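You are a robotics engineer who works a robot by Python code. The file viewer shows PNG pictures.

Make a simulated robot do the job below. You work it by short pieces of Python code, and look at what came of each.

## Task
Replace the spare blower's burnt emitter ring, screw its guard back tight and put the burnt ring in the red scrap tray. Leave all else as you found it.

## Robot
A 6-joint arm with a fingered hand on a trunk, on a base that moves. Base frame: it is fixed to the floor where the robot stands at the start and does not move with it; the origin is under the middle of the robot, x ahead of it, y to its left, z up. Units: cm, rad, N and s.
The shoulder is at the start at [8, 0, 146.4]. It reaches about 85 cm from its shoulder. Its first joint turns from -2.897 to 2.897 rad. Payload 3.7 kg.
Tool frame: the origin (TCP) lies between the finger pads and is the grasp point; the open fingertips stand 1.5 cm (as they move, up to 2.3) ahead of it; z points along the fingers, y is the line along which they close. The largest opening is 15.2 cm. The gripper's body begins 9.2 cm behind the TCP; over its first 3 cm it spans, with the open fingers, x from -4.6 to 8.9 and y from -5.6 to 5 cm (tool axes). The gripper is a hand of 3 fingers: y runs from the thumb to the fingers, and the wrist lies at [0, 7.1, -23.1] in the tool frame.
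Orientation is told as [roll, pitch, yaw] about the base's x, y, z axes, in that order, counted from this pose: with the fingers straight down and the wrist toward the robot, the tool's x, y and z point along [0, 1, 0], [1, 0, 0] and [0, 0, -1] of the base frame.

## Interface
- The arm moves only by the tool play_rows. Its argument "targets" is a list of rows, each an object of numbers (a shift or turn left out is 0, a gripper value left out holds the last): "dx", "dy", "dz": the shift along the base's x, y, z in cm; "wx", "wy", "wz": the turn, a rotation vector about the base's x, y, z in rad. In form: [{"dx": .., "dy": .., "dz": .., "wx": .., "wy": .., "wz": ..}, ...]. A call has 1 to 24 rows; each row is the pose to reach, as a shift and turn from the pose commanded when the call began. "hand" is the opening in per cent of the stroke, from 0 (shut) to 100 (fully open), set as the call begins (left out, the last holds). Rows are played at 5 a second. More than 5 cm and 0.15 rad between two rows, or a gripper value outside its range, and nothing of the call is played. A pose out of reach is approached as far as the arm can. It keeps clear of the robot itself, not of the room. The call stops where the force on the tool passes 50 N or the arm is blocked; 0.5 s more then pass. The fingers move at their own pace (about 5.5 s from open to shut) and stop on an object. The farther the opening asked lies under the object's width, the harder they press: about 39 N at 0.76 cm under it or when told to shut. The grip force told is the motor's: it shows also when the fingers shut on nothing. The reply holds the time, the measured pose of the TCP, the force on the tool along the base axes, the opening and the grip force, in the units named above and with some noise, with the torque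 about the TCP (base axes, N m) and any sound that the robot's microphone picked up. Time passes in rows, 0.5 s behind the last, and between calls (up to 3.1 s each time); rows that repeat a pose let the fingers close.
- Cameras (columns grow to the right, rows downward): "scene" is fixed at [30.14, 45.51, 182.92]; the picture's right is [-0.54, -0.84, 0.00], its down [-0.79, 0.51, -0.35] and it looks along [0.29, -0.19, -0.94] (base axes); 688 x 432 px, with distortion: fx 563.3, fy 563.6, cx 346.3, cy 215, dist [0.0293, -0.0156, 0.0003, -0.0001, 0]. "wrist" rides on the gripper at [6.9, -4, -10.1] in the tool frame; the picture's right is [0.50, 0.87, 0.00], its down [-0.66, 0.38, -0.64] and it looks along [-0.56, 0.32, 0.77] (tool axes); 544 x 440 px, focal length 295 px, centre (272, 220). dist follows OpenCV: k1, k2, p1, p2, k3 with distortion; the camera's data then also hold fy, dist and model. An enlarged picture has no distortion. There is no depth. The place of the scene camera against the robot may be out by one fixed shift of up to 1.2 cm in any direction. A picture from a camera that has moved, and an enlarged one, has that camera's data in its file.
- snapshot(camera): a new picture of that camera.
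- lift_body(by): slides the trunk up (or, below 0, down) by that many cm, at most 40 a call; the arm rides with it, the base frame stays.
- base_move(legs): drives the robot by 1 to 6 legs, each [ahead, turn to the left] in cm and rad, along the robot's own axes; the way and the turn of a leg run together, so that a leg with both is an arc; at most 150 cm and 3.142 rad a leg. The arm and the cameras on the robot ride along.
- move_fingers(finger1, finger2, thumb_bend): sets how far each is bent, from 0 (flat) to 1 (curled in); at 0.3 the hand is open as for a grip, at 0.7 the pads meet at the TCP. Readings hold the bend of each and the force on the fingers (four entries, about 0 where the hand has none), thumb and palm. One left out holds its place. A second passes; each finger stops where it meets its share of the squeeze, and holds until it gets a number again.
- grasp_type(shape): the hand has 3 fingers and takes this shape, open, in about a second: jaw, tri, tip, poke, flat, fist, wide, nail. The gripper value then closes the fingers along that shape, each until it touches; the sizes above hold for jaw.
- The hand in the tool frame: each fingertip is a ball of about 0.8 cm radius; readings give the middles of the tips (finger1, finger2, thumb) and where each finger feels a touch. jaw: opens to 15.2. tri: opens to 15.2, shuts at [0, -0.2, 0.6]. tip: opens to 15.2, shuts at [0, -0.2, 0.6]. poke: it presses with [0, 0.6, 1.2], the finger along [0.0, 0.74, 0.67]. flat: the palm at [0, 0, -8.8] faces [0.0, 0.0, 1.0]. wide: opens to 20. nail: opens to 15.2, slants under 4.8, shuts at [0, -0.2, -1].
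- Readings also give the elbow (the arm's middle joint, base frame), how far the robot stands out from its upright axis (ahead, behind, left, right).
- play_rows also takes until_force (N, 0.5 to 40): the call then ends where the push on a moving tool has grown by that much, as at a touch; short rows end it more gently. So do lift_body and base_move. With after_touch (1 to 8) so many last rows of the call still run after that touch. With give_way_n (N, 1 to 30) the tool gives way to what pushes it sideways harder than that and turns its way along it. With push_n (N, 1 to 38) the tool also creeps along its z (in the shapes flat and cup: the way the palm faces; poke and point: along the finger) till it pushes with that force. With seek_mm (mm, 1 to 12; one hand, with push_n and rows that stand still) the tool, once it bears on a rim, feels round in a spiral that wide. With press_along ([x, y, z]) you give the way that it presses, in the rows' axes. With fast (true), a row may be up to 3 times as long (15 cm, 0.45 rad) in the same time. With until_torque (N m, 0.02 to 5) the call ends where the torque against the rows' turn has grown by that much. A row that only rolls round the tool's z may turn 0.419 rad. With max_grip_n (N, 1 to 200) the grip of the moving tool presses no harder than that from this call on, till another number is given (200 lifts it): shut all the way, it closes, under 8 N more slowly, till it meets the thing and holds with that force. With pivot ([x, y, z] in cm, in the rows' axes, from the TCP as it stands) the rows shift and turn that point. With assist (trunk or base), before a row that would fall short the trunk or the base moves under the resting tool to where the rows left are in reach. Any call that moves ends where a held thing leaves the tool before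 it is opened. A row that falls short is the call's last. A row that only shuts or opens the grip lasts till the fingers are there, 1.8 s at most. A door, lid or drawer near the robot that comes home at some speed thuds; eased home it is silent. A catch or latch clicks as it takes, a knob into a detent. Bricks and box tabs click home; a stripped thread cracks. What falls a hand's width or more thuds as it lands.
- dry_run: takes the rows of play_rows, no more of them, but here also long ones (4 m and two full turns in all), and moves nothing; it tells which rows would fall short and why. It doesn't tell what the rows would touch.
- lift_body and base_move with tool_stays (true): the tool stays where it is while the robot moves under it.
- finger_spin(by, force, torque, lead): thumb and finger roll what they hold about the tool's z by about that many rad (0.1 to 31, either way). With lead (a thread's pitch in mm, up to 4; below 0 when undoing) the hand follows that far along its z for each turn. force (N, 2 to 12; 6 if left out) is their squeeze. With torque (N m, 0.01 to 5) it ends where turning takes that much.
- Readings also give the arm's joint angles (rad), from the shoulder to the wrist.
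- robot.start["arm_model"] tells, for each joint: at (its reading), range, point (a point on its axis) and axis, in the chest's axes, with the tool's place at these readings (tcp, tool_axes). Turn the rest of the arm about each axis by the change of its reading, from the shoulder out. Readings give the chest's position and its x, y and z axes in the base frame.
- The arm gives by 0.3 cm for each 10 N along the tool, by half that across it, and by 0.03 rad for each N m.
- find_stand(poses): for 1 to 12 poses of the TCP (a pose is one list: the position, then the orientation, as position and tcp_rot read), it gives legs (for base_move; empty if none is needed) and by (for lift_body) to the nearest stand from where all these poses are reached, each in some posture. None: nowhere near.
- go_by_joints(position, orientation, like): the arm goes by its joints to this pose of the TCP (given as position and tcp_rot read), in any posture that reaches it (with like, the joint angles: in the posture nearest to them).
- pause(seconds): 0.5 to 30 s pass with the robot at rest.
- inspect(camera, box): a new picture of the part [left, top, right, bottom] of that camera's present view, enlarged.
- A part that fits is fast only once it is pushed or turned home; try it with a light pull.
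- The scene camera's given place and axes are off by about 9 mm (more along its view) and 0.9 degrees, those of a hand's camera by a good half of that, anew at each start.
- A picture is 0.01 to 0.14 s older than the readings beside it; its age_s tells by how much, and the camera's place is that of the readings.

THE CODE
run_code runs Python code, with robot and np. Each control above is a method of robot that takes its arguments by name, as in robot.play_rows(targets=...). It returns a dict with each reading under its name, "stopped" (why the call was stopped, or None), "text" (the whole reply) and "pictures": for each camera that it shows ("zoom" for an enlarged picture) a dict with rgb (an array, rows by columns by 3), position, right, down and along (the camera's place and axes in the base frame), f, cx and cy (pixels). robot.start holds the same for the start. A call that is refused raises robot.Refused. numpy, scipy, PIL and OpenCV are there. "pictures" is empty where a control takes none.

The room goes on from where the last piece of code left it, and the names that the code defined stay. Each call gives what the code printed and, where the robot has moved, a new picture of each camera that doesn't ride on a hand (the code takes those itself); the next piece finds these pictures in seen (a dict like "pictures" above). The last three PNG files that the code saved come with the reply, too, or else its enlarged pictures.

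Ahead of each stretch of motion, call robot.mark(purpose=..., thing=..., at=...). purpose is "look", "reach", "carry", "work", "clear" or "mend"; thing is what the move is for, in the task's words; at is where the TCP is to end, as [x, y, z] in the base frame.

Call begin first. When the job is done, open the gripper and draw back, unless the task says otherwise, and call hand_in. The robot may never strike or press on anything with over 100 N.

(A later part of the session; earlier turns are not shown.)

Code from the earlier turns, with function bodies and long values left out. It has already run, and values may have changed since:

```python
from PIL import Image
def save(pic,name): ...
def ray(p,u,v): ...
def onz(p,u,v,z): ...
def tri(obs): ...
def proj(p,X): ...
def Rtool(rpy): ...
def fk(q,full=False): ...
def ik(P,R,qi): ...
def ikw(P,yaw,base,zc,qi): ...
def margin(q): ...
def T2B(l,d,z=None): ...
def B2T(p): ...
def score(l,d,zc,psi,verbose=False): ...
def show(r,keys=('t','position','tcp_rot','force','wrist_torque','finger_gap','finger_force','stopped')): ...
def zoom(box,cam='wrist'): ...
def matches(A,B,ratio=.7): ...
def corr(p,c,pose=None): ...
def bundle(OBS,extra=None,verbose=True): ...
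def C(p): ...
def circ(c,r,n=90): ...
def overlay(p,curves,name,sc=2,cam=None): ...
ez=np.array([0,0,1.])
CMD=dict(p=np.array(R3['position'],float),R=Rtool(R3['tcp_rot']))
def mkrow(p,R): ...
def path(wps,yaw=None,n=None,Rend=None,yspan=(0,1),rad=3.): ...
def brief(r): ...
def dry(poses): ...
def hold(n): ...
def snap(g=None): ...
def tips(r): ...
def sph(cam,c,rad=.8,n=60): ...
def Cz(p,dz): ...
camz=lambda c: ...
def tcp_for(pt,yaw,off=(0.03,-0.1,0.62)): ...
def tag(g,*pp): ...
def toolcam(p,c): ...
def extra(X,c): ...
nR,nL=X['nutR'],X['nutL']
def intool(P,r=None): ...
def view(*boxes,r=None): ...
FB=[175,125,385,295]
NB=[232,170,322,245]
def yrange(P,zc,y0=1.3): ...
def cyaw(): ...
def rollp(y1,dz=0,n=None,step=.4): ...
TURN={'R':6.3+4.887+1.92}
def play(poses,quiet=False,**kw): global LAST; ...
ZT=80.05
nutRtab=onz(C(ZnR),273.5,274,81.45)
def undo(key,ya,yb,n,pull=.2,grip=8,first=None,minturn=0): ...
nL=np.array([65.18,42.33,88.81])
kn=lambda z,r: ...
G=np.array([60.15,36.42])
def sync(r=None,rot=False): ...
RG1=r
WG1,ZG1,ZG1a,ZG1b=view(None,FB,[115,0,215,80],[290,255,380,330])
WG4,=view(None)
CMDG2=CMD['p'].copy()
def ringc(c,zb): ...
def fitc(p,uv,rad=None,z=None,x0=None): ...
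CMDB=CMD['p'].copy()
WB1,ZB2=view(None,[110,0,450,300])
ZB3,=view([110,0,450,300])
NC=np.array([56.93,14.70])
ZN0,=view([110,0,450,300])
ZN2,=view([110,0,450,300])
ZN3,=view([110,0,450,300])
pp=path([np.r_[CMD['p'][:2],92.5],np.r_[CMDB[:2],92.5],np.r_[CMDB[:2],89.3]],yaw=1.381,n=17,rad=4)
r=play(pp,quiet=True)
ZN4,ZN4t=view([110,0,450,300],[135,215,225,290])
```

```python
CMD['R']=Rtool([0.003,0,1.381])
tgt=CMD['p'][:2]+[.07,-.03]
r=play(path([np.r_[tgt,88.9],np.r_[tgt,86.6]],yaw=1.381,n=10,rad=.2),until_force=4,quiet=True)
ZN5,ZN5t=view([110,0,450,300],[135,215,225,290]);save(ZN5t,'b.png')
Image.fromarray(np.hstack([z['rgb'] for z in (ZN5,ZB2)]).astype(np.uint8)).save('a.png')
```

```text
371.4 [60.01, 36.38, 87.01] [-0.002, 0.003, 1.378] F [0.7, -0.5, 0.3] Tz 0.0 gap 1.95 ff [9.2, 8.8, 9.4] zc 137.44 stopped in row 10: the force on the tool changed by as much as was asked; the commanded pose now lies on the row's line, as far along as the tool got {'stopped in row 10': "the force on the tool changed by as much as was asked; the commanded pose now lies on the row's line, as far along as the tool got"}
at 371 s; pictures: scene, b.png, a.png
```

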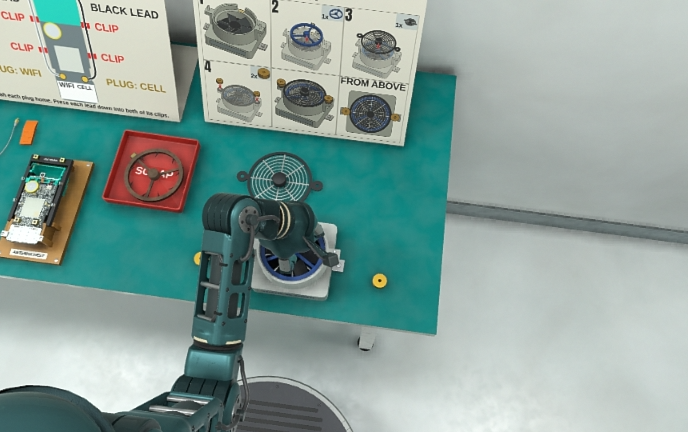

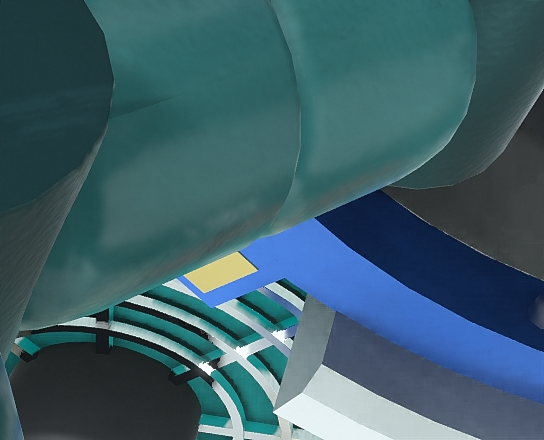

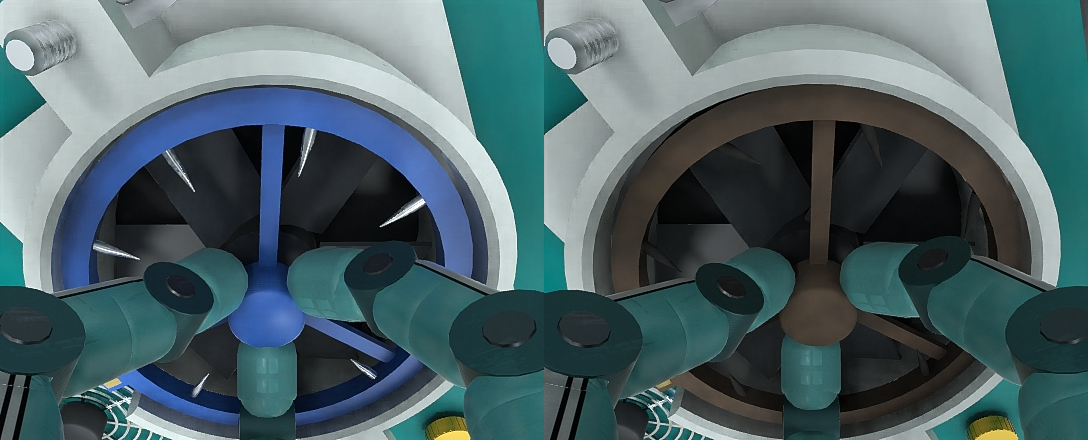

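```python
robot.mark(purpose='clear',thing='new emitter ring',at=[*map(float,CMD['p'][:2]),91.5])
r=play(hold(1),hand=28,quiet=True)
robot.mark(purpose='reach',thing='guard',at=[*map(float,CMDG2)])
r=play(path([np.r_[CMD['p'][:2],91.5],np.r_[CMDG2[:2],91.5],np.r_[CMDG2[:2],84]],yaw=1.45,n=15,rad=4),quiet=True)
WG6,=view(None);overlay(WG6,[circ(np.r_[CMDG2[:2],80.35],6.5,200)],'a.png')
```

```text
372.7 [60.01, 36.37, 86.99] [-0.002, 0.003, 1.378] F [0.01, 0.06, 0.29] Tz 0.05 gap 4.41 ff [0.0, 0.0, 0.1] zc 137.44  
376.0 [76.19, 30.52, 83.9] [-0.003, -0.001, 1.447] F [-0.5, 0.0, 0.6] Tz 0.0 gap 4.3 ff [0.0, 0.0, 0.0] zc 137.44
at 376 s; pictures: scene, a.png
```

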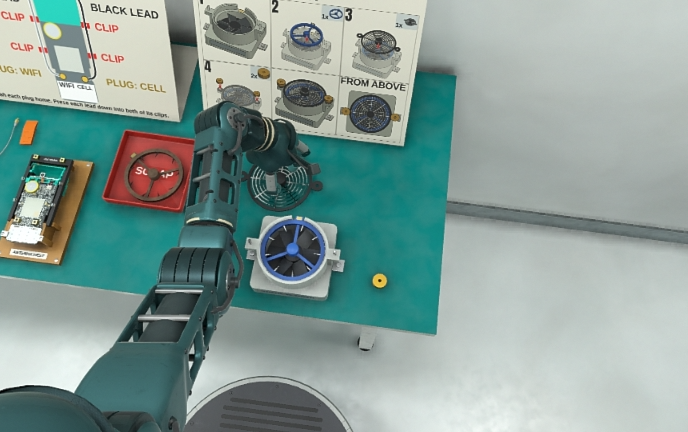

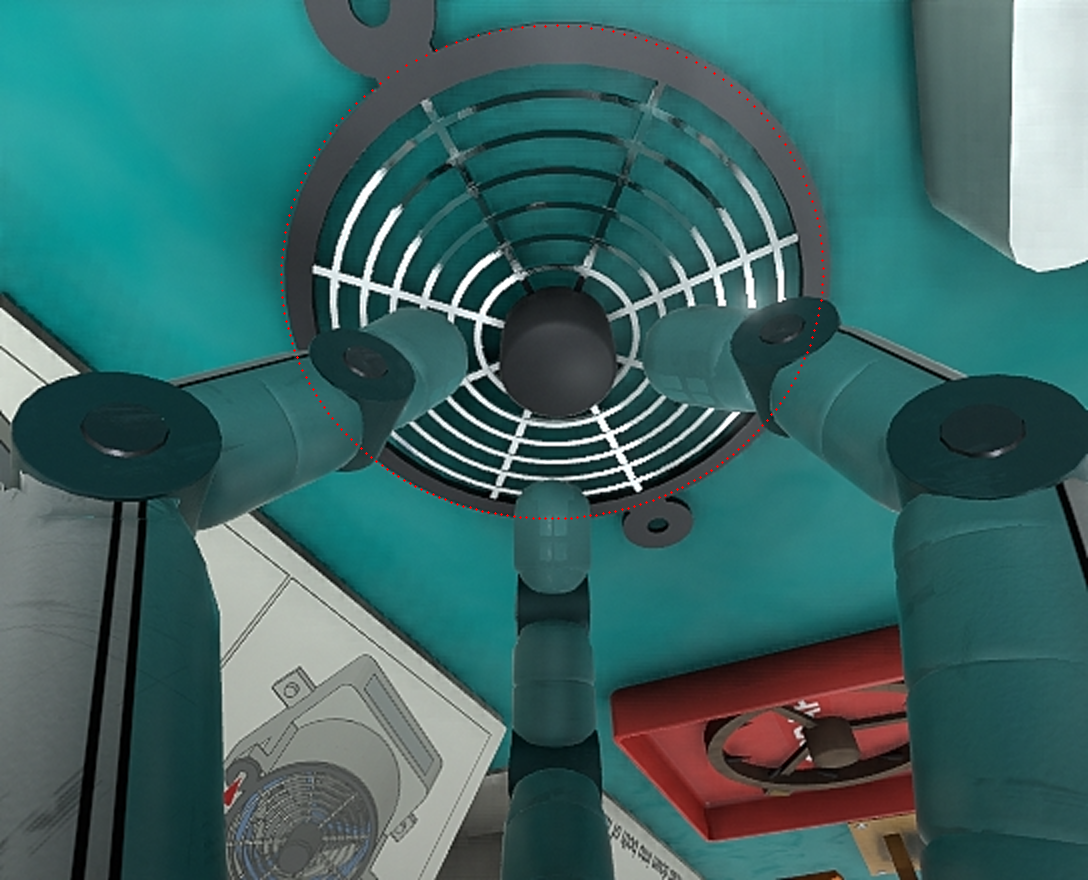

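```python
SZi=zoom([235,200,355,305],'scene');save(SZi,'b.png')
r=play(path([np.r_[CMDG2[:2]+[-.1,-.03],82.02]],n=5),until_force=3,quiet=True)
r=play(hold(2),hand=0,max_grip_n=10)
WG7,=view(None)
Image.fromarray(np.hstack([z['rgb'] for z in (WG7,WG4)]).astype(np.uint8)).save('a.png')
```

```text
377.4 [76.06, 30.55, 81.95] [-0.003, -0.001, 1.447] F [0.7, 1.1, 0.5] Tz 0.0 gap 4.3 ff [0.1, 0.0, 0.0] zc 137.44  
t: 379.0 | position: [76.04, 30.53, 81.98] | tcp_rot: [-0.003, -0.001, 1.447] | force: [0.6, 0.4, 0.1] | mean force: [-0.01, 0.02, 0.11] | wrist_torque: [-0.02, 0.0, -0.01] | finger_gap: 2.23 | finger_force: 7.2 | bend: [0.64, 0.64, 0.64] | finger forces: [5.9, 7.0, 0.0, 0.0, 6.8, 0.0] | fingertips: [[1.81, 1.01, 0.59], [-1.67, 1.07, 0.63], [-0.05, -1.89, 0.64]] | touch: [[1.21, 0.78, 0.56], [-1.17, 0.81, 0.63], [0.02, -1.32, 0.6]] | joint angles: [-0.117, 0.62, 0.0, 0.833, -0.668, -1.187, -1.855] | joints allow a turn about the tool's z of: [0.349, -0.873] | chest position: [30.37, 69.26, 137.44] | STOP: None
at 379 s; pictures: scene, b.png, a.png
```

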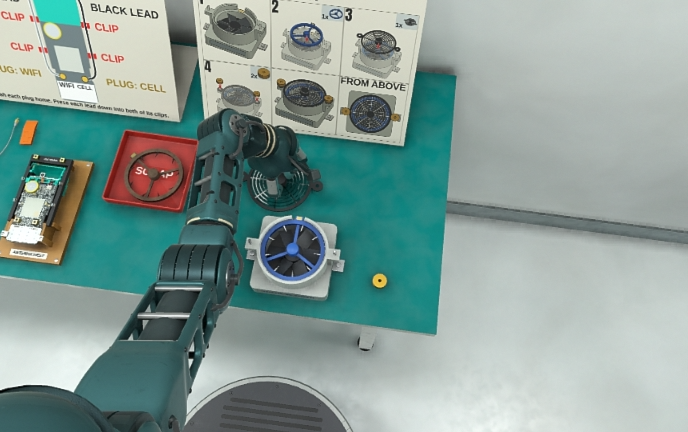

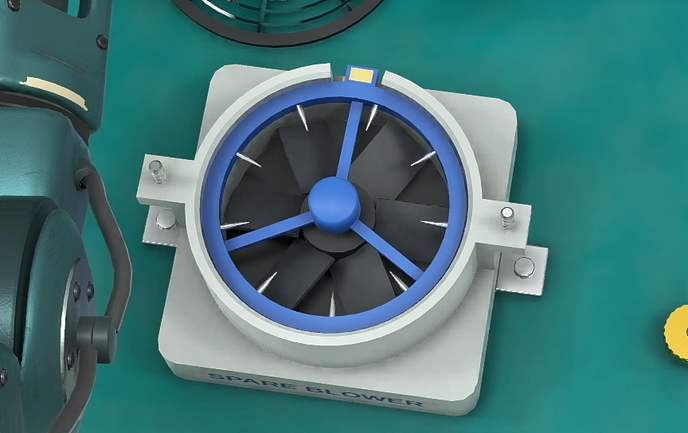

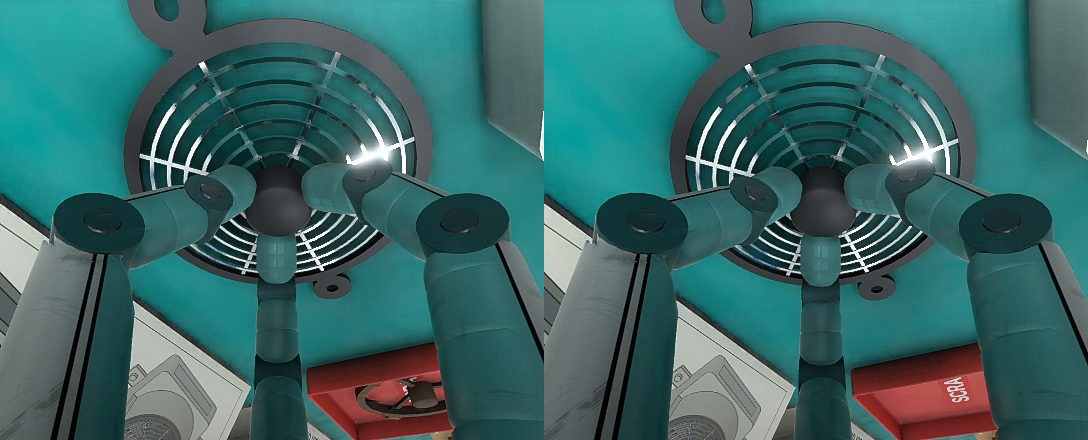

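```python
robot.mark(purpose='carry',thing='guard',at=[60.16,36.38,88.95])
r=robot.lift_body(by=10.0);LAST=r;brief(r);sync(r);ZC=r['chest position'][2]
r=play(path([[60.14,36.40,92.0],[60.14,36.40,91.0]],n=11,rad=4),quiet=True)
EA=[130,0,210,65];EB=[295,255,375,320]
WG8,Ea,Eb=view(None,EA,EB);save(WG8,'w.png');save(Ea,'a.png');save(Eb,'b.png')
```

```text
t: 380.8 | position: [76.08, 30.59, 91.96] | tcp_rot: [-0.003, -0.001, 1.449] | force: [-0.2, -0.3, -0.8] | wrist_torque: [0.01, -0.03, 0.0] | finger_gap: 2.23 | finger_force: 7.2 | bend: [0.64, 0.64, 0.64] | finger forces: [5.9, 6.9, 0.0, 0.1, 6.7, 0.1] | fingertips: [[1.81, 1.01, 0.59], [-1.67, 1.07, 0.63], [-0.05, -1.89, 0.64]] | touch: [[1.23, 0.77, 0.65], [-1.22, 0.76, 0.56], [-0.03, -1.32, 0.64]] | joint angles: [-0.115, 0.621, 0.0, 0.831, -0.668, -1.185, -1.855] | chest position: [30.51, 69.15, 147.3] | STOP: None
383.5 [60.09, 36.41, 90.94] [-0.003, -0.001, 1.447] F [-0.4, 0.2, -1.5] Tz 0.01 gap 2.31 ff [6.3, 7.1, 6.4] zc 147.3
at 384 s; pictures: scene, w.png, a.png, b.png
```

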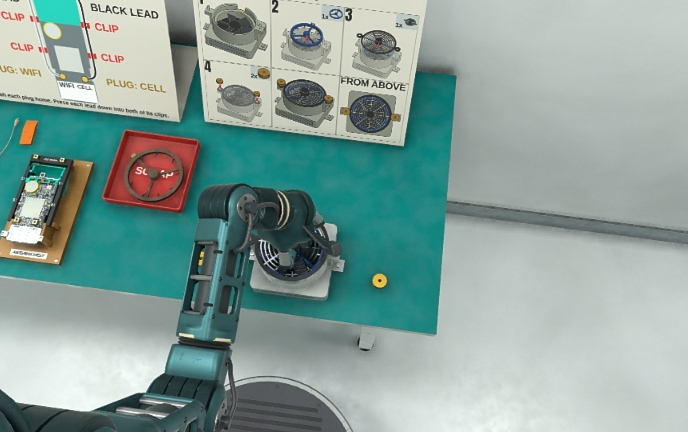

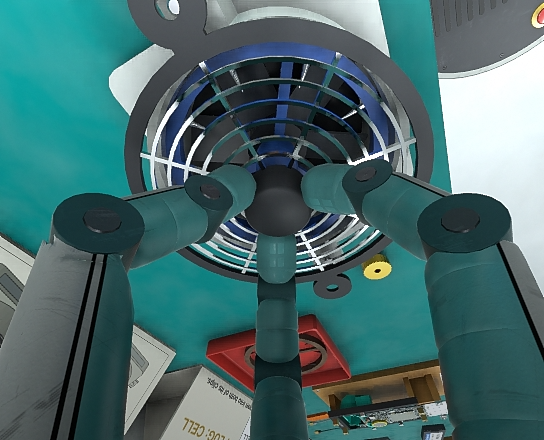

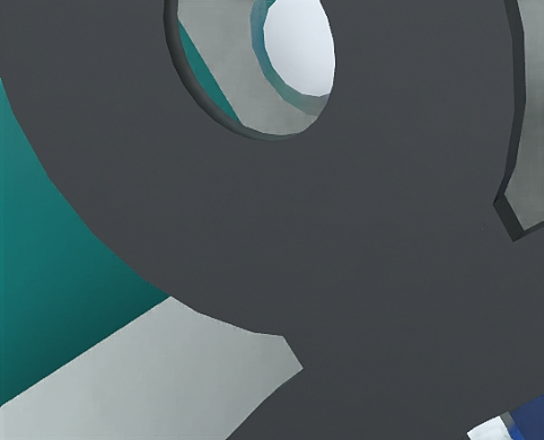

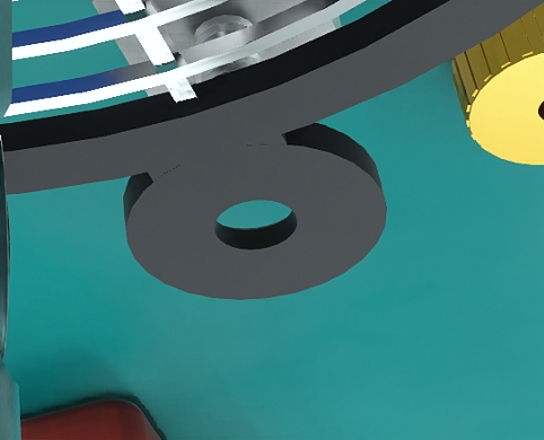

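```python
zt=LAST['position'][2]-1.58
h1,e=fitc(Ea,[(164,0),(163.5,30),(173,70),(205,113),(240,135),(275,141),(305,131),(328,102),(335,60),(324,0)],z=zt,x0=[55,30.6,.35]);print('hole',h1,e)
s1,e=fitc(Ea,[(275,0),(264,25),(267,55),(282,80),(300,93),(320,97)],z=88.72,x0=[55,30.6,.2]);print('stud',s1,e)
s1b,e=fitc(Ea,[(256,0),(251,30),(258,65),(280,98),(318,117)],z=88.63,x0=[55,30.6,.3]);print('stud',s1b,e)
h2=onz(C(Eb),256,224.5,zt);print(h2)
d=h2[:2]-h1[:2];print(np.linalg.norm(d),np.arctan2(d[1],d[0]),np.arctan2(11.585,9.981),np.arctan2(*(nL-nR)[1::-1]))
print('far hole in tool now/then',intool(h2),intool(onz(C(ZG1b),260,196,RG1['position'][2]-1.58),RG1))
print('near hole now, stud now, stud then',intool(np.r_[h1[:2],zt]),intool(np.r_[s1[:2],88.72]),intool([55.131,30.661,88.72],RG1),'far stud then',intool([65.112,42.246,88.72],RG1))
```

```text
hole [55.009 30.607  0.377] 0.007856771640485094
stud [55.035 30.71   0.204] 0.0009720208768599359
stud [55.047 30.71   0.283] 0.0016668930569684326
[65.021 42.235 89.36 ]
15.343912930257696 0.8599018031472287 0.859637803960133 0.8603221744217054
far hole in tool now/then [-4.169  6.387  1.599] [-4.189  6.429  1.61 ]
near hole now, stud now, stud then [ 4.33  -6.387  1.561] [ 4.319 -6.283  2.201] [ 4.301 -6.258  0.18 ] far stud then [-4.198  6.454  0.24 ]
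at 384 s; pictures: none, as the robot has not moved
```

```python
tgt=CMD['p'][:2]+[.02,.08]
r=play(path([np.r_[tgt,90.8],np.r_[tgt,88.6]],n=10,rad=.1),until_force=3.5,quiet=True)
WG9,Ea,Eb=view(None,[115,0,215,80],[290,255,380,330]);save(WG9,'w.png')
Image.fromarray(np.vstack([np.hstack([z['rgb'] for z in (Ea,Eb)]),np.hstack([z['rgb'] for z in (ZG1a,ZG1b)])]).astype(np.uint8)).save('a.png')
```

```text
386.1 [60.27, 36.36, 88.92] [-0.005, -0.001, 1.447] F [0.0, 0.1, -0.9] Tz 0.04 gap 2.31 ff [7.6, 9.3, 7.8] zc 147.3 stopped in row 10: the force on the tool changed by as much as was asked; the commanded pose now lies on the row's line, as far along as the tool got {'stopped in row 10': "the force on the tool changed by as much as was asked; the commanded pose now lies on the row's line, as far along as the tool got"}
at 386 s; pictures: scene, w.png, a.png
```

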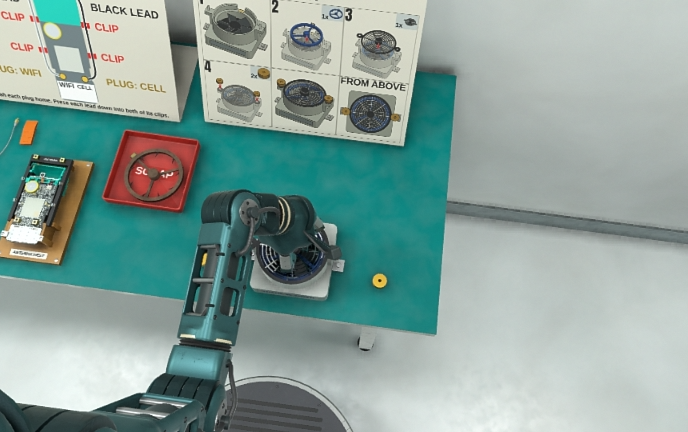

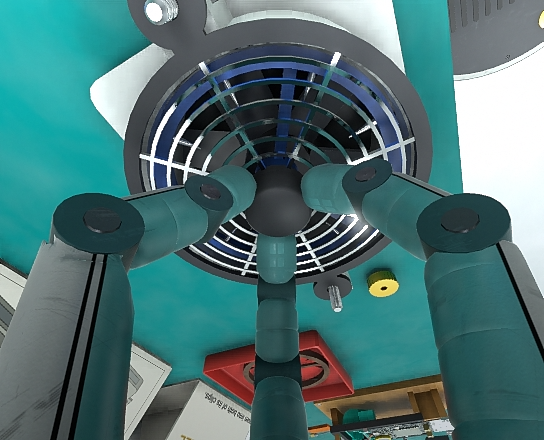

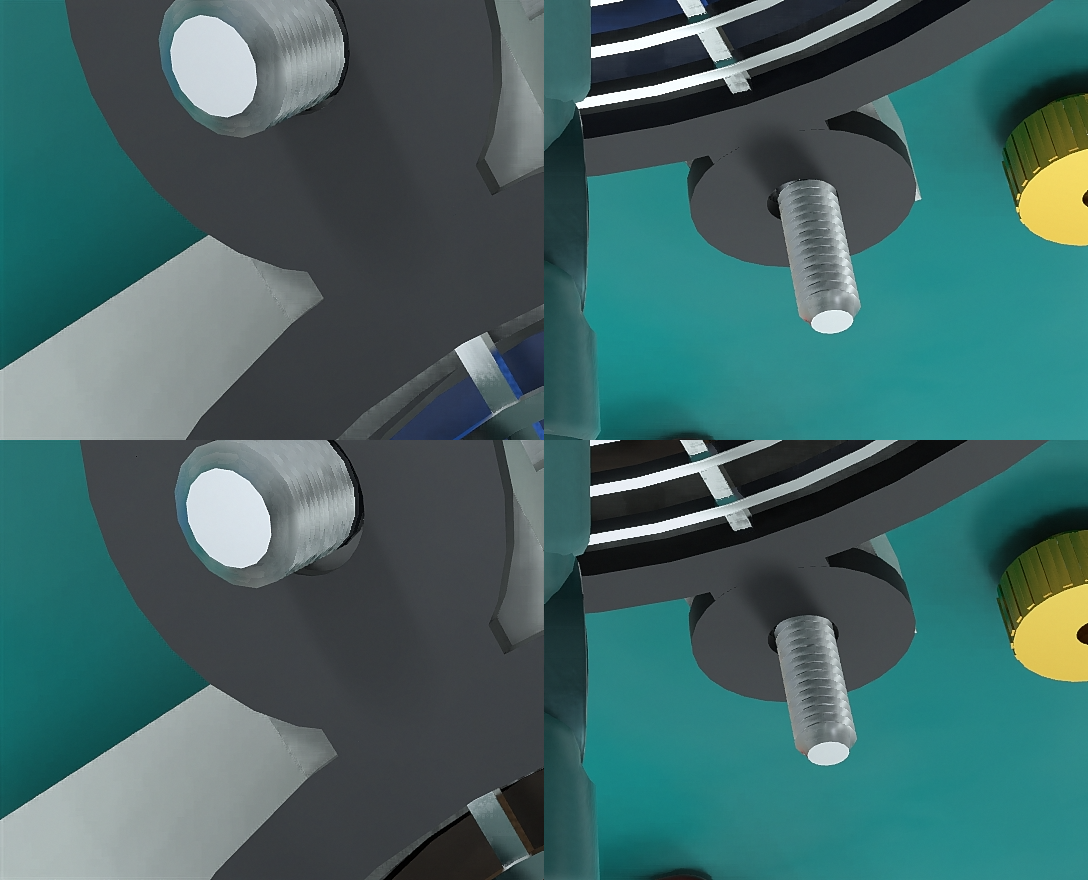

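```python
robot.mark(purpose='clear',thing='guard',at=[*map(float,CMD['p'][:2]),93])
r=play(hold(1),hand=27,quiet=True)
robot.mark(purpose='reach',thing='right guard nut',at=[*map(float,nutRtab[:2]),81.72])
pp=path([np.r_[CMD['p'][:2],93],np.r_[nutRtab[:2],93],np.r_[nutRtab[:2],83.6]],yaw=1.5,n=16,rad=3.5);dry(pp)
r=play(pp,quiet=True)
Z,=view(FB);overlay(Z,[circ(nutRtab,1.3)],'a.png')
```

```text
387.6 [60.26, 36.38, 88.91] [-0.003, -0.001, 1.447] F [-0.24, -0.02, 0.72] Tz -0.01 gap 4.18 ff [0.0, 0.2, 0.1] zc 147.3  
every row is in reach
fingertips at the last pose, as now bent (base frame): [[45.3, 27.0, 82.9], [50.4, 26.8, 83.0], [47.5, 22.6, 82.9]]
391.2 [47.61, 25.44, 83.51] [-0.008, -0.003, 1.5] F [0.1, -0.2, 0.0] Tz 0.03 gap 4.07 ff [0.0, 0.0, 0.0] zc 147.3
at 391 s; pictures: scene, a.png
```

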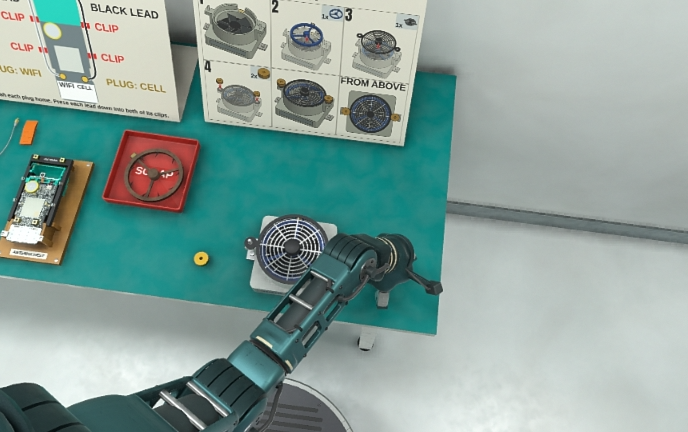

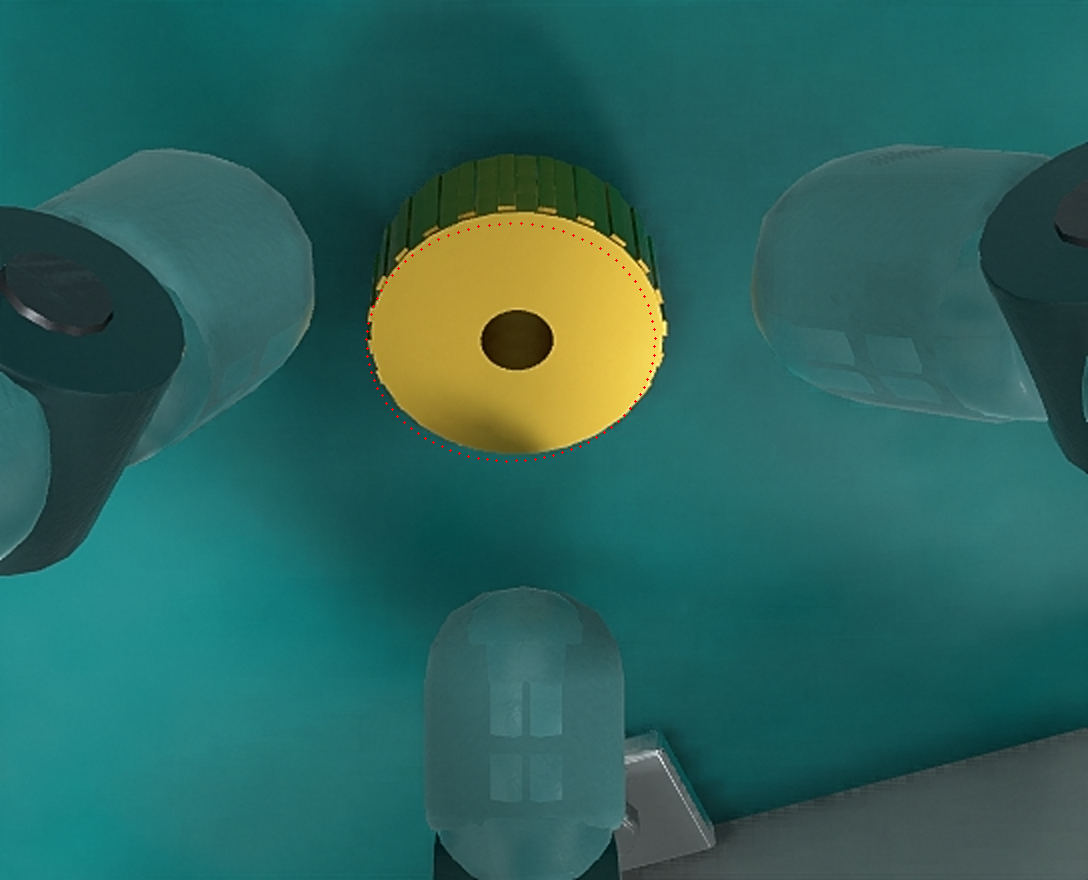

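```python
CMD['R']=Rtool([-0.005,-0.002,1.5])
r=play(path([[47.85,25.38,81.76]],yaw=1.5,n=5),until_force=3,quiet=True)
r=play(hold(2),hand=0,max_grip_n=8)
Zn0,=view(NB)
robot.mark(purpose='carry',thing='right guard nut',at=[55.13,30.66,89.4])
pp=path([np.r_[CMD['p'][:2],92.3],[55.2,30.66,92.3],[55.2,30.66,91.2]],yaw=1.88,n=14,rad=3.5,yspan=(.3,1));dry(pp)
r=play(pp,quiet=True)
SB=[222,125,332,215]
Zs,Zn1=view(SB,NB);save(Zs,'a.png');save(Zn1,'b.png')
```

```text
392.6 [47.76, 25.34, 81.81] [-0.005, 0.0, 1.5] F [-0.2, 0.8, 0.0] Tz -0.02 gap 4.07 ff [0.1, 0.0, 0.1] zc 147.3  
t: 394.1 | position: [47.76, 25.37, 81.78] | tcp_rot: [-0.005, 0.0, 1.5] | force: [0.3, -1.3, -0.6] | mean force: [-0.03, -0.1, 0.08] | wrist_torque: [-0.01, 0.01, 0.01] | finger_gap: 2.16 | finger_force: 8.2 | bend: [0.64, 0.65, 0.65] | finger forces: [6.5, 7.3, 0.0, 0.0, 7.4, 0.0] | fingertips: [[1.65, 0.98, 0.58], [-1.62, 0.88, 0.58], [0.01, -1.66, 0.61]] | touch: [[1.22, 0.69, 0.59], [-1.13, 0.58, 0.55], [-0.09, -1.09, 0.58]] | joint angles: [0.52, 0.162, 0.0, 1.178, -0.401, -0.728, -2.498] | joints allow a turn about the tool's z of: [1.571, -0.175] | chest position: [30.48, 69.14, 147.3] | STOP: None
every row is in reach
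fingertips at the last pose, as now bent (base frame): [[53.1, 31.2, 90.5], [56.3, 32.1, 90.5], [55.6, 29.1, 90.6]]
397.3 [55.04, 30.6, 91.17] [-0.005, 0.005, 1.878] F [0.1, 0.2, -0.6] Tz 0.04 gap 2.1 ff [7.1, 7.2, 6.7] zc 147.3
at 397 s; pictures: scene, a.png, b.png
```

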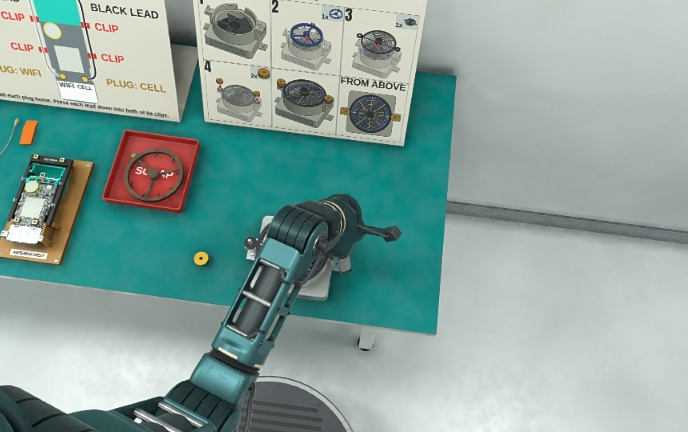

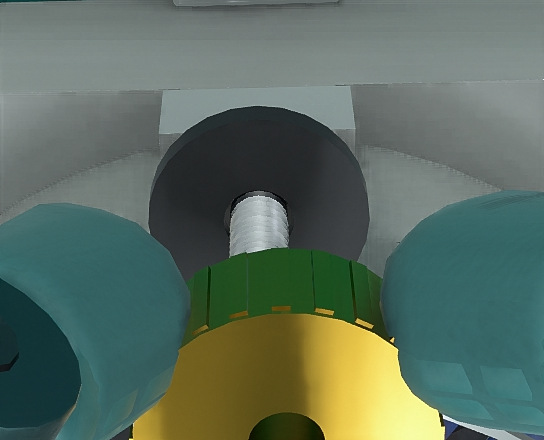

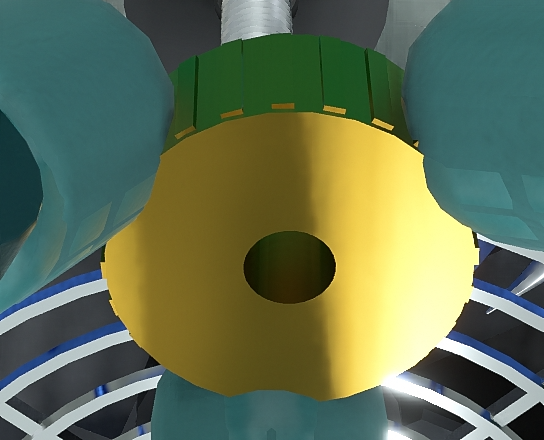

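```python
n_=onz(C(Zn1),289.5,267.5,LAST['position'][2]-.30);s_=onz(C(Zs),259.3,220,87.37);print(n_,s_,s_-n_,intool(n_),CMD['p'])
print(fitc(Zn1,[(105,266),(474,266),(290,112),(200,133),(380,133),(160,357),(420,358)],rad=1.28,x0=[55,30.6,90.8]))
overlay(Zs,[circ(s_,.3,40),circ(s_+ez*.7,.3,40),circ(s_,1.15),circ(n_,1.3),circ(n_-ez,1.3)],'a.png')
```

```text
[55.037 30.785 90.87 ] [55.107 30.526 87.37 ] [ 0.069 -0.259 -3.5  ] [-0.052  0.178  0.299] [55.2  30.66 91.2 ]
(array([54.882, 30.607, 91.147]), np.float64(0.017183544797233052))
at 397 s; pictures: a.png
```

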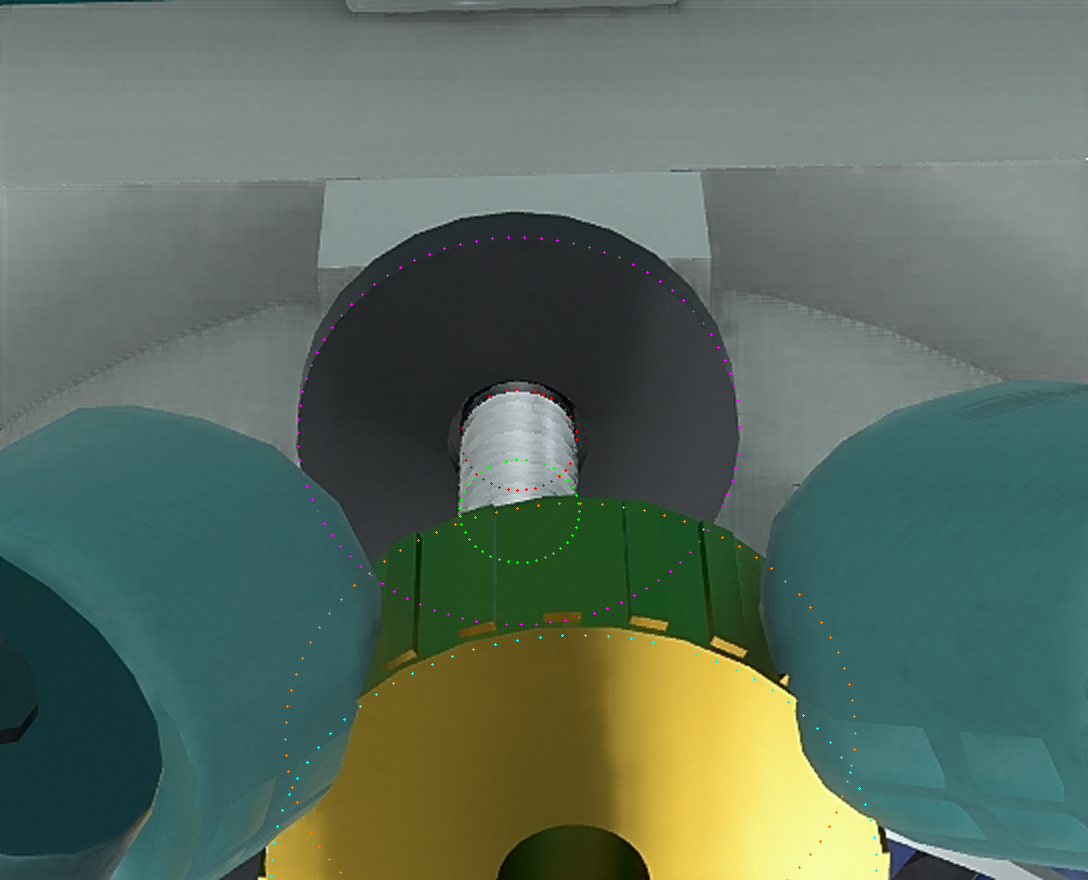

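```python
CMD['R']=Rtool([-0.004,0.003,1.88])
tgt=CMD['p'][:2]+[.09,-.22]
r=play(path([np.r_[tgt,90.65]],yaw=1.88,n=3),quiet=True)
Zs,Zn1=view(SB,NB);n_=onz(C(Zn1),289.5,267.5,LAST['position'][2]-.30)
overlay(Zs,[circ(np.r_[n_[:2],87.37],.3,40),circ(np.r_[n_[:2],87.37],1.15),circ(n_,1.3)],'a.png')
```

```text
398.4 [55.23, 30.47, 90.54] [0.003, 0.0, 1.878] F [-0.1, 0.3, -0.6] Tz 0.01 gap 2.13 ff [7.3, 7.0, 6.9] zc 147.3
at 398 s; pictures: scene, a.png
```

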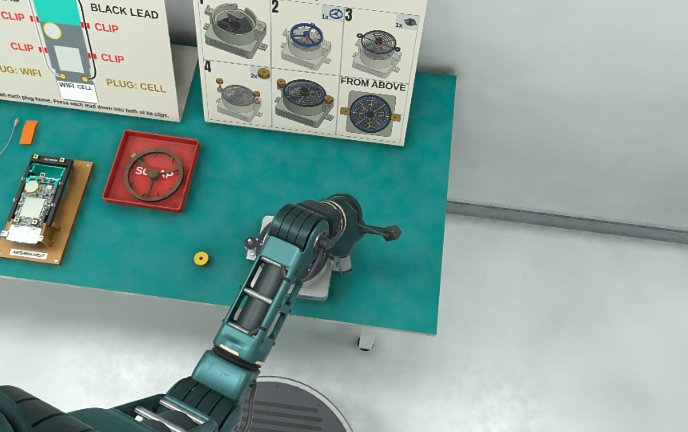

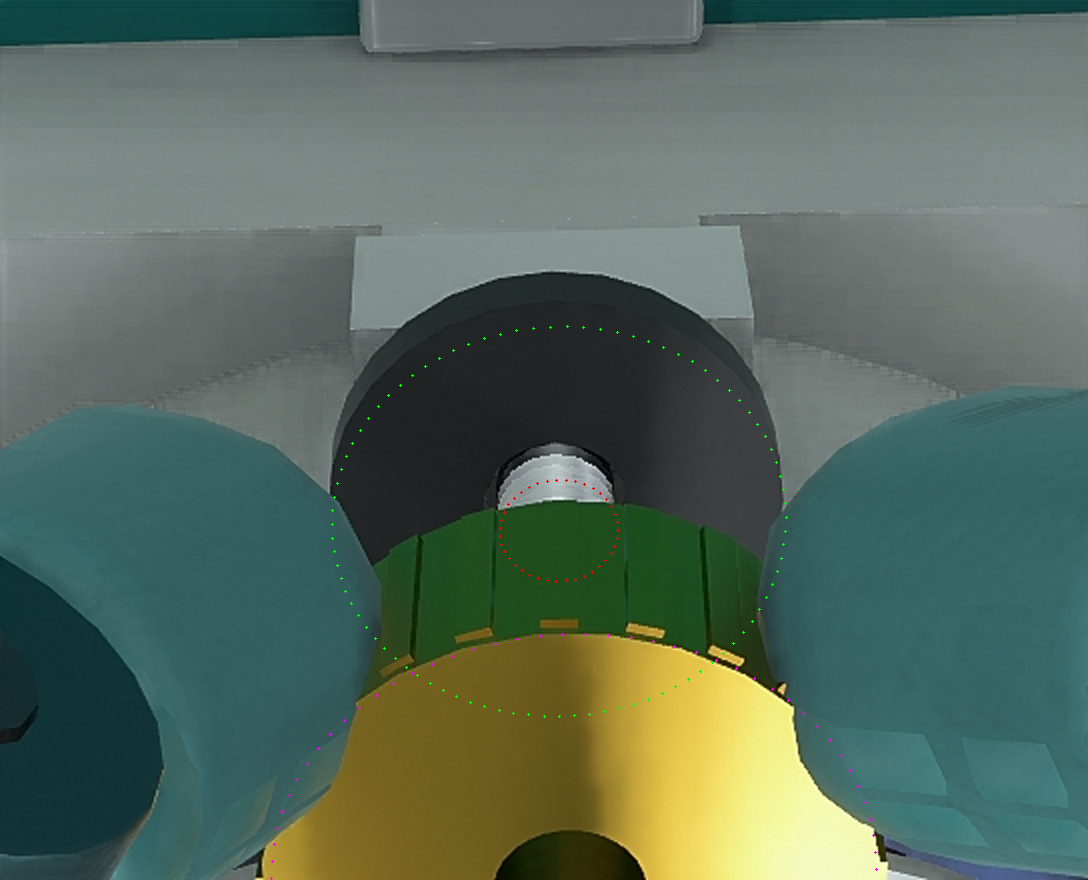

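```python
tgt=CMD['p'][:2]+[-.07,-.07]
r=play(path([np.r_[tgt,90.5],np.r_[tgt,89.2]],n=10,rad=.08),until_force=3,quiet=True)
Zs,Zn1=view(SB,NB);save(Zs,'a.png');save(Zn1,'b.png')
```

```text
400.1 [55.14, 30.39, 89.96] [0.003, 0.0, 1.878] F [1.9, 0.4, -1.6] Tz -0.01 gap 2.12 ff [6.1, 7.0, 7.0] zc 147.25 stopped in row 6: the force on the tool changed by as much as was asked; the commanded pose now lies on the row's line, as far along as the tool got {'stopped in row 6': "the force on the tool changed by as much as was asked; the commanded pose now lies on the row's line, as far along as the tool got"}
at 400 s; pictures: scene, a.png, b.png
```

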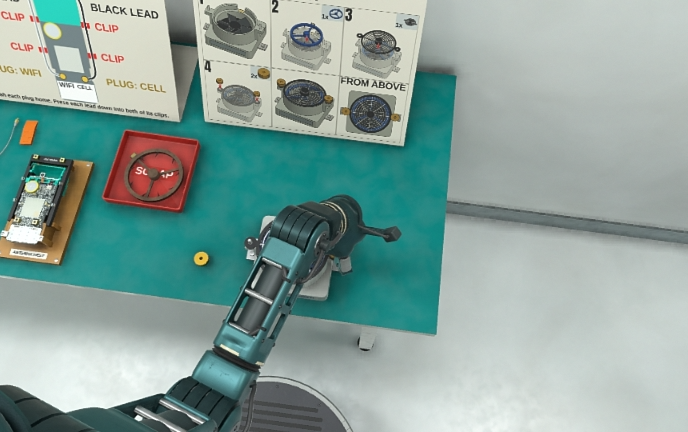

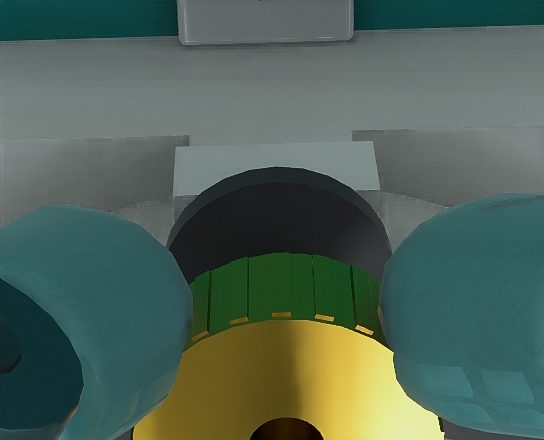

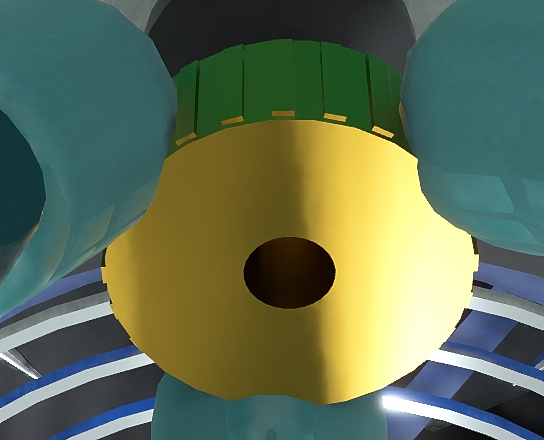

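```python
tgt=CMD['p'][:2]+[.05,.03]
r=play(path([np.r_[tgt,89.9],np.r_[tgt,89.25]],n=7,rad=.05),until_force=4,quiet=True)
Zs,Zn1=view(SB,NB);save(Zs,'a.png');save(Zn1,'b.png')
```

```text
402.0 [55.21, 30.52, 89.28] [0.003, 0.0, 1.878] F [0.1, 1.2, -1.6] Tz 0.02 gap 2.13 ff [6.8, 6.9, 6.9] zc 147.25
at 402 s; pictures: scene, a.png, b.png
```

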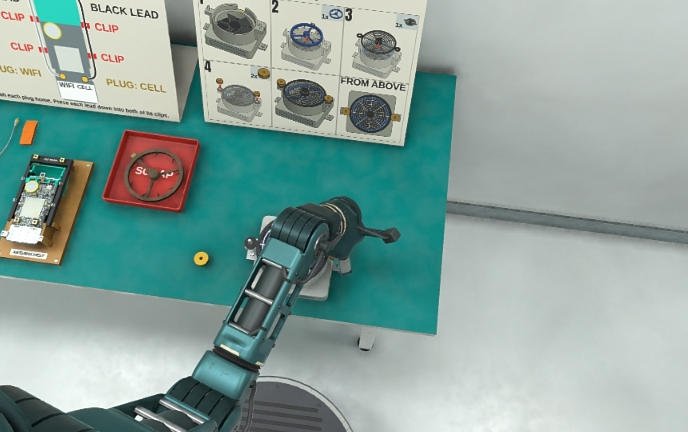

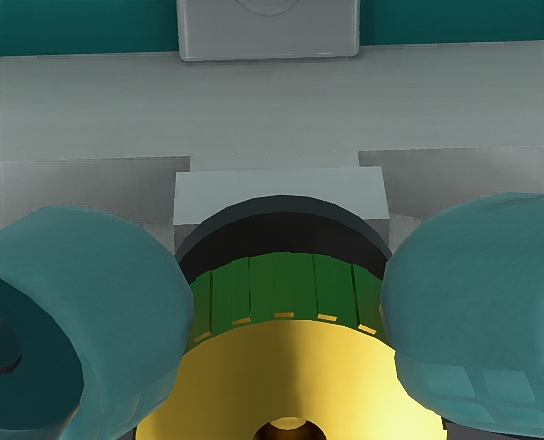

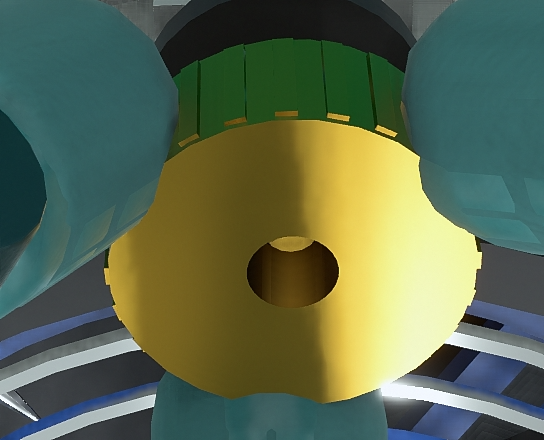

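```python
robot.mark(purpose='work',thing='right guard nut',at=[55.14,30.64,89.05])
off=np.array([0,.17,0]);Sx=CMD['p']+CMD['R']@off;print(Sx)
pp=[(p+CMD['R']@off-R@off,R) for p,R in rollp(0.03,dz=-.12,n=20)]
r=play(pp+pp[-1:]*2,until_torque=.2,quiet=True);TURN['Ri']=1.85
Zs,Zn1=view(SB,NB);save(Zs,'a.png');save(Zn1,'b.png')
```

```text
[55.138 30.582 89.25 ]
406.6 [54.91, 30.6, 89.34] [0.001, 0.002, 0.029] F [2.27, -0.94, 0.93] Tz 0.01 gap 2.13 ff [6.8, 7.6, 7.0] zc 147.25
at 407 s; pictures: scene, a.png, b.png
```

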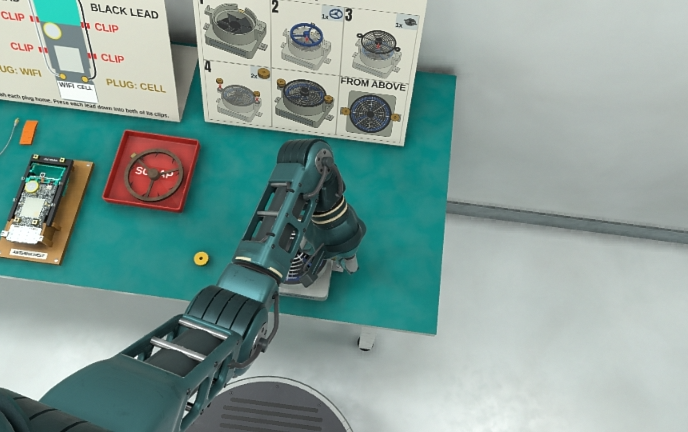

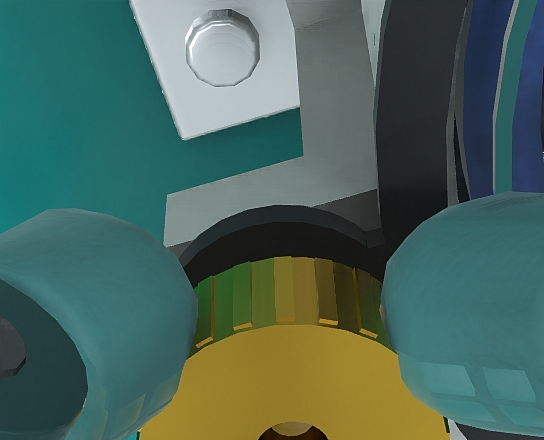

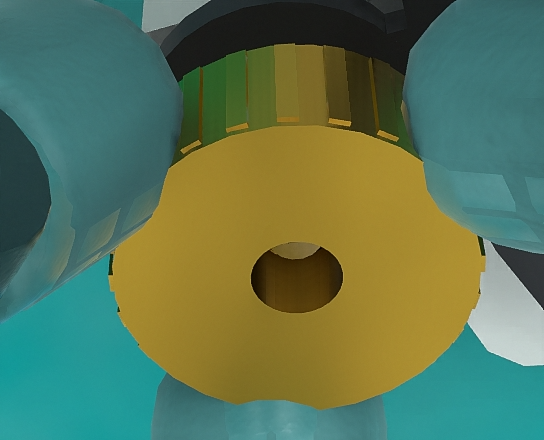

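```python
def doup(key,ya,yb,n,S,zf,push=.06,grip=8,tq=.15):
    for i in range(n):
        z=zf();pp=rollp(yb);p0=CMD['p'].copy();p1=np.r_[S,z]
        ss=(1-np.cos(np.pi*np.arange(1,len(pp)+1)/len(pp)))/2
        pp=[(p0+(p1-p0)*s,R) for (p,R),s in zip(pp,ss)]
        r=play(hold(1)+pp,hand=24,quiet=True)
        if r['stopped'] or abs(r['tcp_rot'][2]-yb)>.05: return 'short'
        pp=rollp(ya,dz=-push-0.1*(yb-ya)/2/np.pi)
        r=play(hold(1)+pp,hand=0,max_grip_n=grip,until_torque=tq,quiet=True);TURN[key]+=yb-r['tcp_rot'][2]
        if r['stopped']: return 'stopped'
    return 'more'
SR=np.array([55.14,30.62]);zfR=lambda:max(89.15,89.38-TURN['Ri']/2/np.pi*.08)
print(doup('Ri',.03,1.88,4,SR,zfR),TURN['Ri']/2/np.pi)
Zn1,=view(NB);save(Zn1,'b.png')
```

```text
409.6 [55.05, 30.63, 89.51] [0.009, 0.0, 1.877] F [-0.4, 1.3, -0.5] Tz 0.01 gap 3.78 ff [0.1, 0.1, 0.0] zc 147.25  
412.7 [55.04, 30.7, 89.39] [0.005, -0.003, 0.03] F [0.2, -1.0, -0.1] Tz 0.02 gap 2.12 ff [4.5, 4.4, 5.2] zc 147.25  
415.7 [55.08, 30.71, 89.55] [0.007, -0.006, 1.878] F [0.6, 0.5, -0.4] Tz 0.02 gap 3.52 ff [0.1, 0.0, 0.0] zc 147.25  
418.8 [55.25, 30.68, 89.42] [0.006, -0.002, 0.026] F [0.7, -0.7, 0.2] Tz 0.03 gap 1.94 ff [8.0, 7.5, 9.2] zc 147.25  
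421.8 [55.02, 30.73, 89.57] [0.009, -0.001, 1.883] F [0.3, -0.5, -0.6] Tz -0.02 gap 3.69 ff [0.0, 0.0, 0.1] zc 147.25  
424.9 [55.11, 30.73, 89.47] [0.001, 0.002, 0.027] F [1.2, 1.1, 1.3] Tz 0.06 gap 2.21 ff [7.3, 6.0, 6.2] zc 147.25  
428.0 [55.16, 30.43, 89.41] [0.006, 0.004, 1.882] F [0.4, 0.0, -0.6] Tz 0.02 gap 3.69 ff [0.0, 0.1, 0.0] zc 147.25  
431.1 [55.08, 30.62, 89.35] [0.0, -0.001, 0.03] F [-0.1, -1.0, 0.7] Tz 0.02 gap 2.23 ff [4.6, 5.2, 5.6] zc 147.25  
more 1.4732973082016751
at 431 s; pictures: scene, b.png
```

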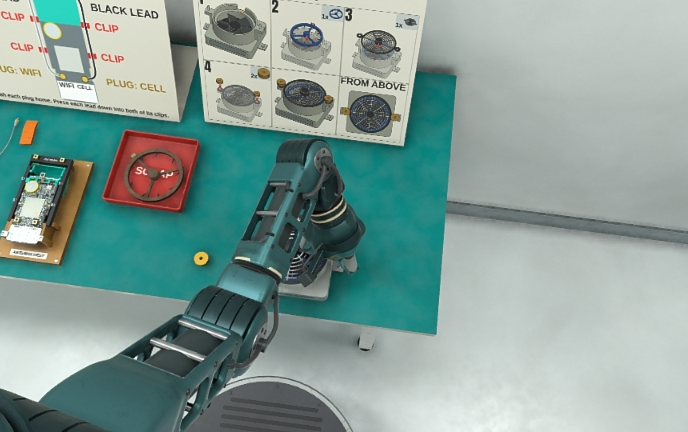

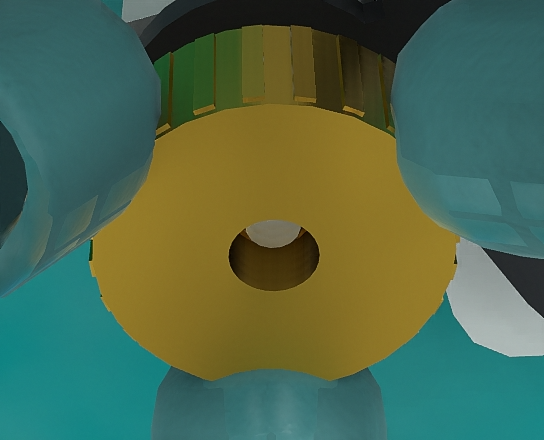

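```python
CMD['p'][2]+=.16;CMD['R']=Rtool([.004,0,.03]);
SR=np.array([55.16,30.61]);zfR=lambda:max(89.16,89.40-TURN['Ri']/2/np.pi*.08)
CMD['R']=Rtool([0,0,.03])
print(doup('Ri',.03,1.88,7,SR,zfR,push=.02),TURN['Ri']/2/np.pi)
Zn1,=view(NB);save(Zn1,'b.png')
```

```text
434.1 [55.32, 30.68, 89.28] [0.01, 0.001, 1.885] F [-0.1, 1.1, 1.0] Tz -0.01 gap 3.55 ff [0.0, 0.0, 0.0] zc 147.25  
437.2 [55.1, 30.59, 89.25] [0.0, -0.001, 0.031] F [-0.6, -1.6, -1.0] Tz -0.02 gap 2.21 ff [4.2, 4.7, 6.1] zc 147.12  
440.2 [55.2, 30.56, 89.19] [0.005, 0.0, 1.881] F [-0.1, -0.7, -0.1] Tz 0.01 gap 3.63 ff [0.0, 0.0, 0.1] zc 147.19  
443.2 [55.08, 30.68, 89.24] [-0.002, 0.0, 0.03] F [0.8, 0.3, -0.2] Tz 0.01 gap 2.14 ff [5.8, 4.6, 5.4] zc 147.19  
446.2 [55.09, 30.46, 89.45] [0.004, -0.005, 1.885] F [-0.3, -0.6, 0.5] Tz 0.01 gap 3.56 ff [0.0, 0.0, 0.1] zc 147.19  
449.3 [55.03, 30.64, 89.22] [0.004, -0.005, 0.026] F [-2.4, -1.1, 1.1] Tz 0.05 gap 2.09 ff [4.7, 4.9, 6.8] zc 147.19  
452.4 [55.16, 30.61, 89.16] [0.0, 0.0, 1.881] F [-0.8, 1.2, 1.2] Tz -0.06 gap 3.74 ff [0.0, 0.0, 0.1] zc 147.19  
455.4 [55.18, 30.63, 89.06] [0.001, -0.001, 0.028] F [0.4, -0.6, 1.1] Tz 0.03 gap 2.28 ff [6.7, 6.9, 7.0] zc 147.19  
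458.5 [55.07, 30.62, 89.26] [0.005, 0.0, 1.879] F [-0.7, -0.1, 0.6] Tz 0.01 gap 3.74 ff [0.0, 0.1, 0.0] zc 147.19  
461.6 [55.26, 30.57, 89.06] [0.002, 0.002, 0.027] F [0.1, -0.2, 0.2] Tz 0.02 gap 2.45 ff [6.7, 6.4, 5.9] zc 147.19  
464.7 [55.07, 30.62, 89.21] [0.004, 0.003, 1.88] F [0.5, 0.4, 0.5] Tz 0.03 gap 3.76 ff [0.1, 0.0, 0.0] zc 147.19  
467.7 [55.19, 30.72, 89.09] [0.001, 0.005, 0.026] F [0.7, -0.3, 0.6] Tz 0.07 gap 2.38 ff [6.8, 6.7, 6.1] zc 147.19  
470.7 [55.2, 30.6, 89.32] [0.003, 0.001, 1.885] F [-0.1, -0.9, 0.7] Tz 0.01 gap 3.76 ff [0.1, 0.0, 0.1] zc 147.19  
473.8 [55.14, 30.52, 89.28] [0.002, 0.0, 0.032] F [0.7, 0.1, 0.0] Tz 0.03 gap 2.32 ff [5.8, 5.1, 4.5] zc 147.19  
more 3.5359453706726387
at 474 s; pictures: scene, b.png
```

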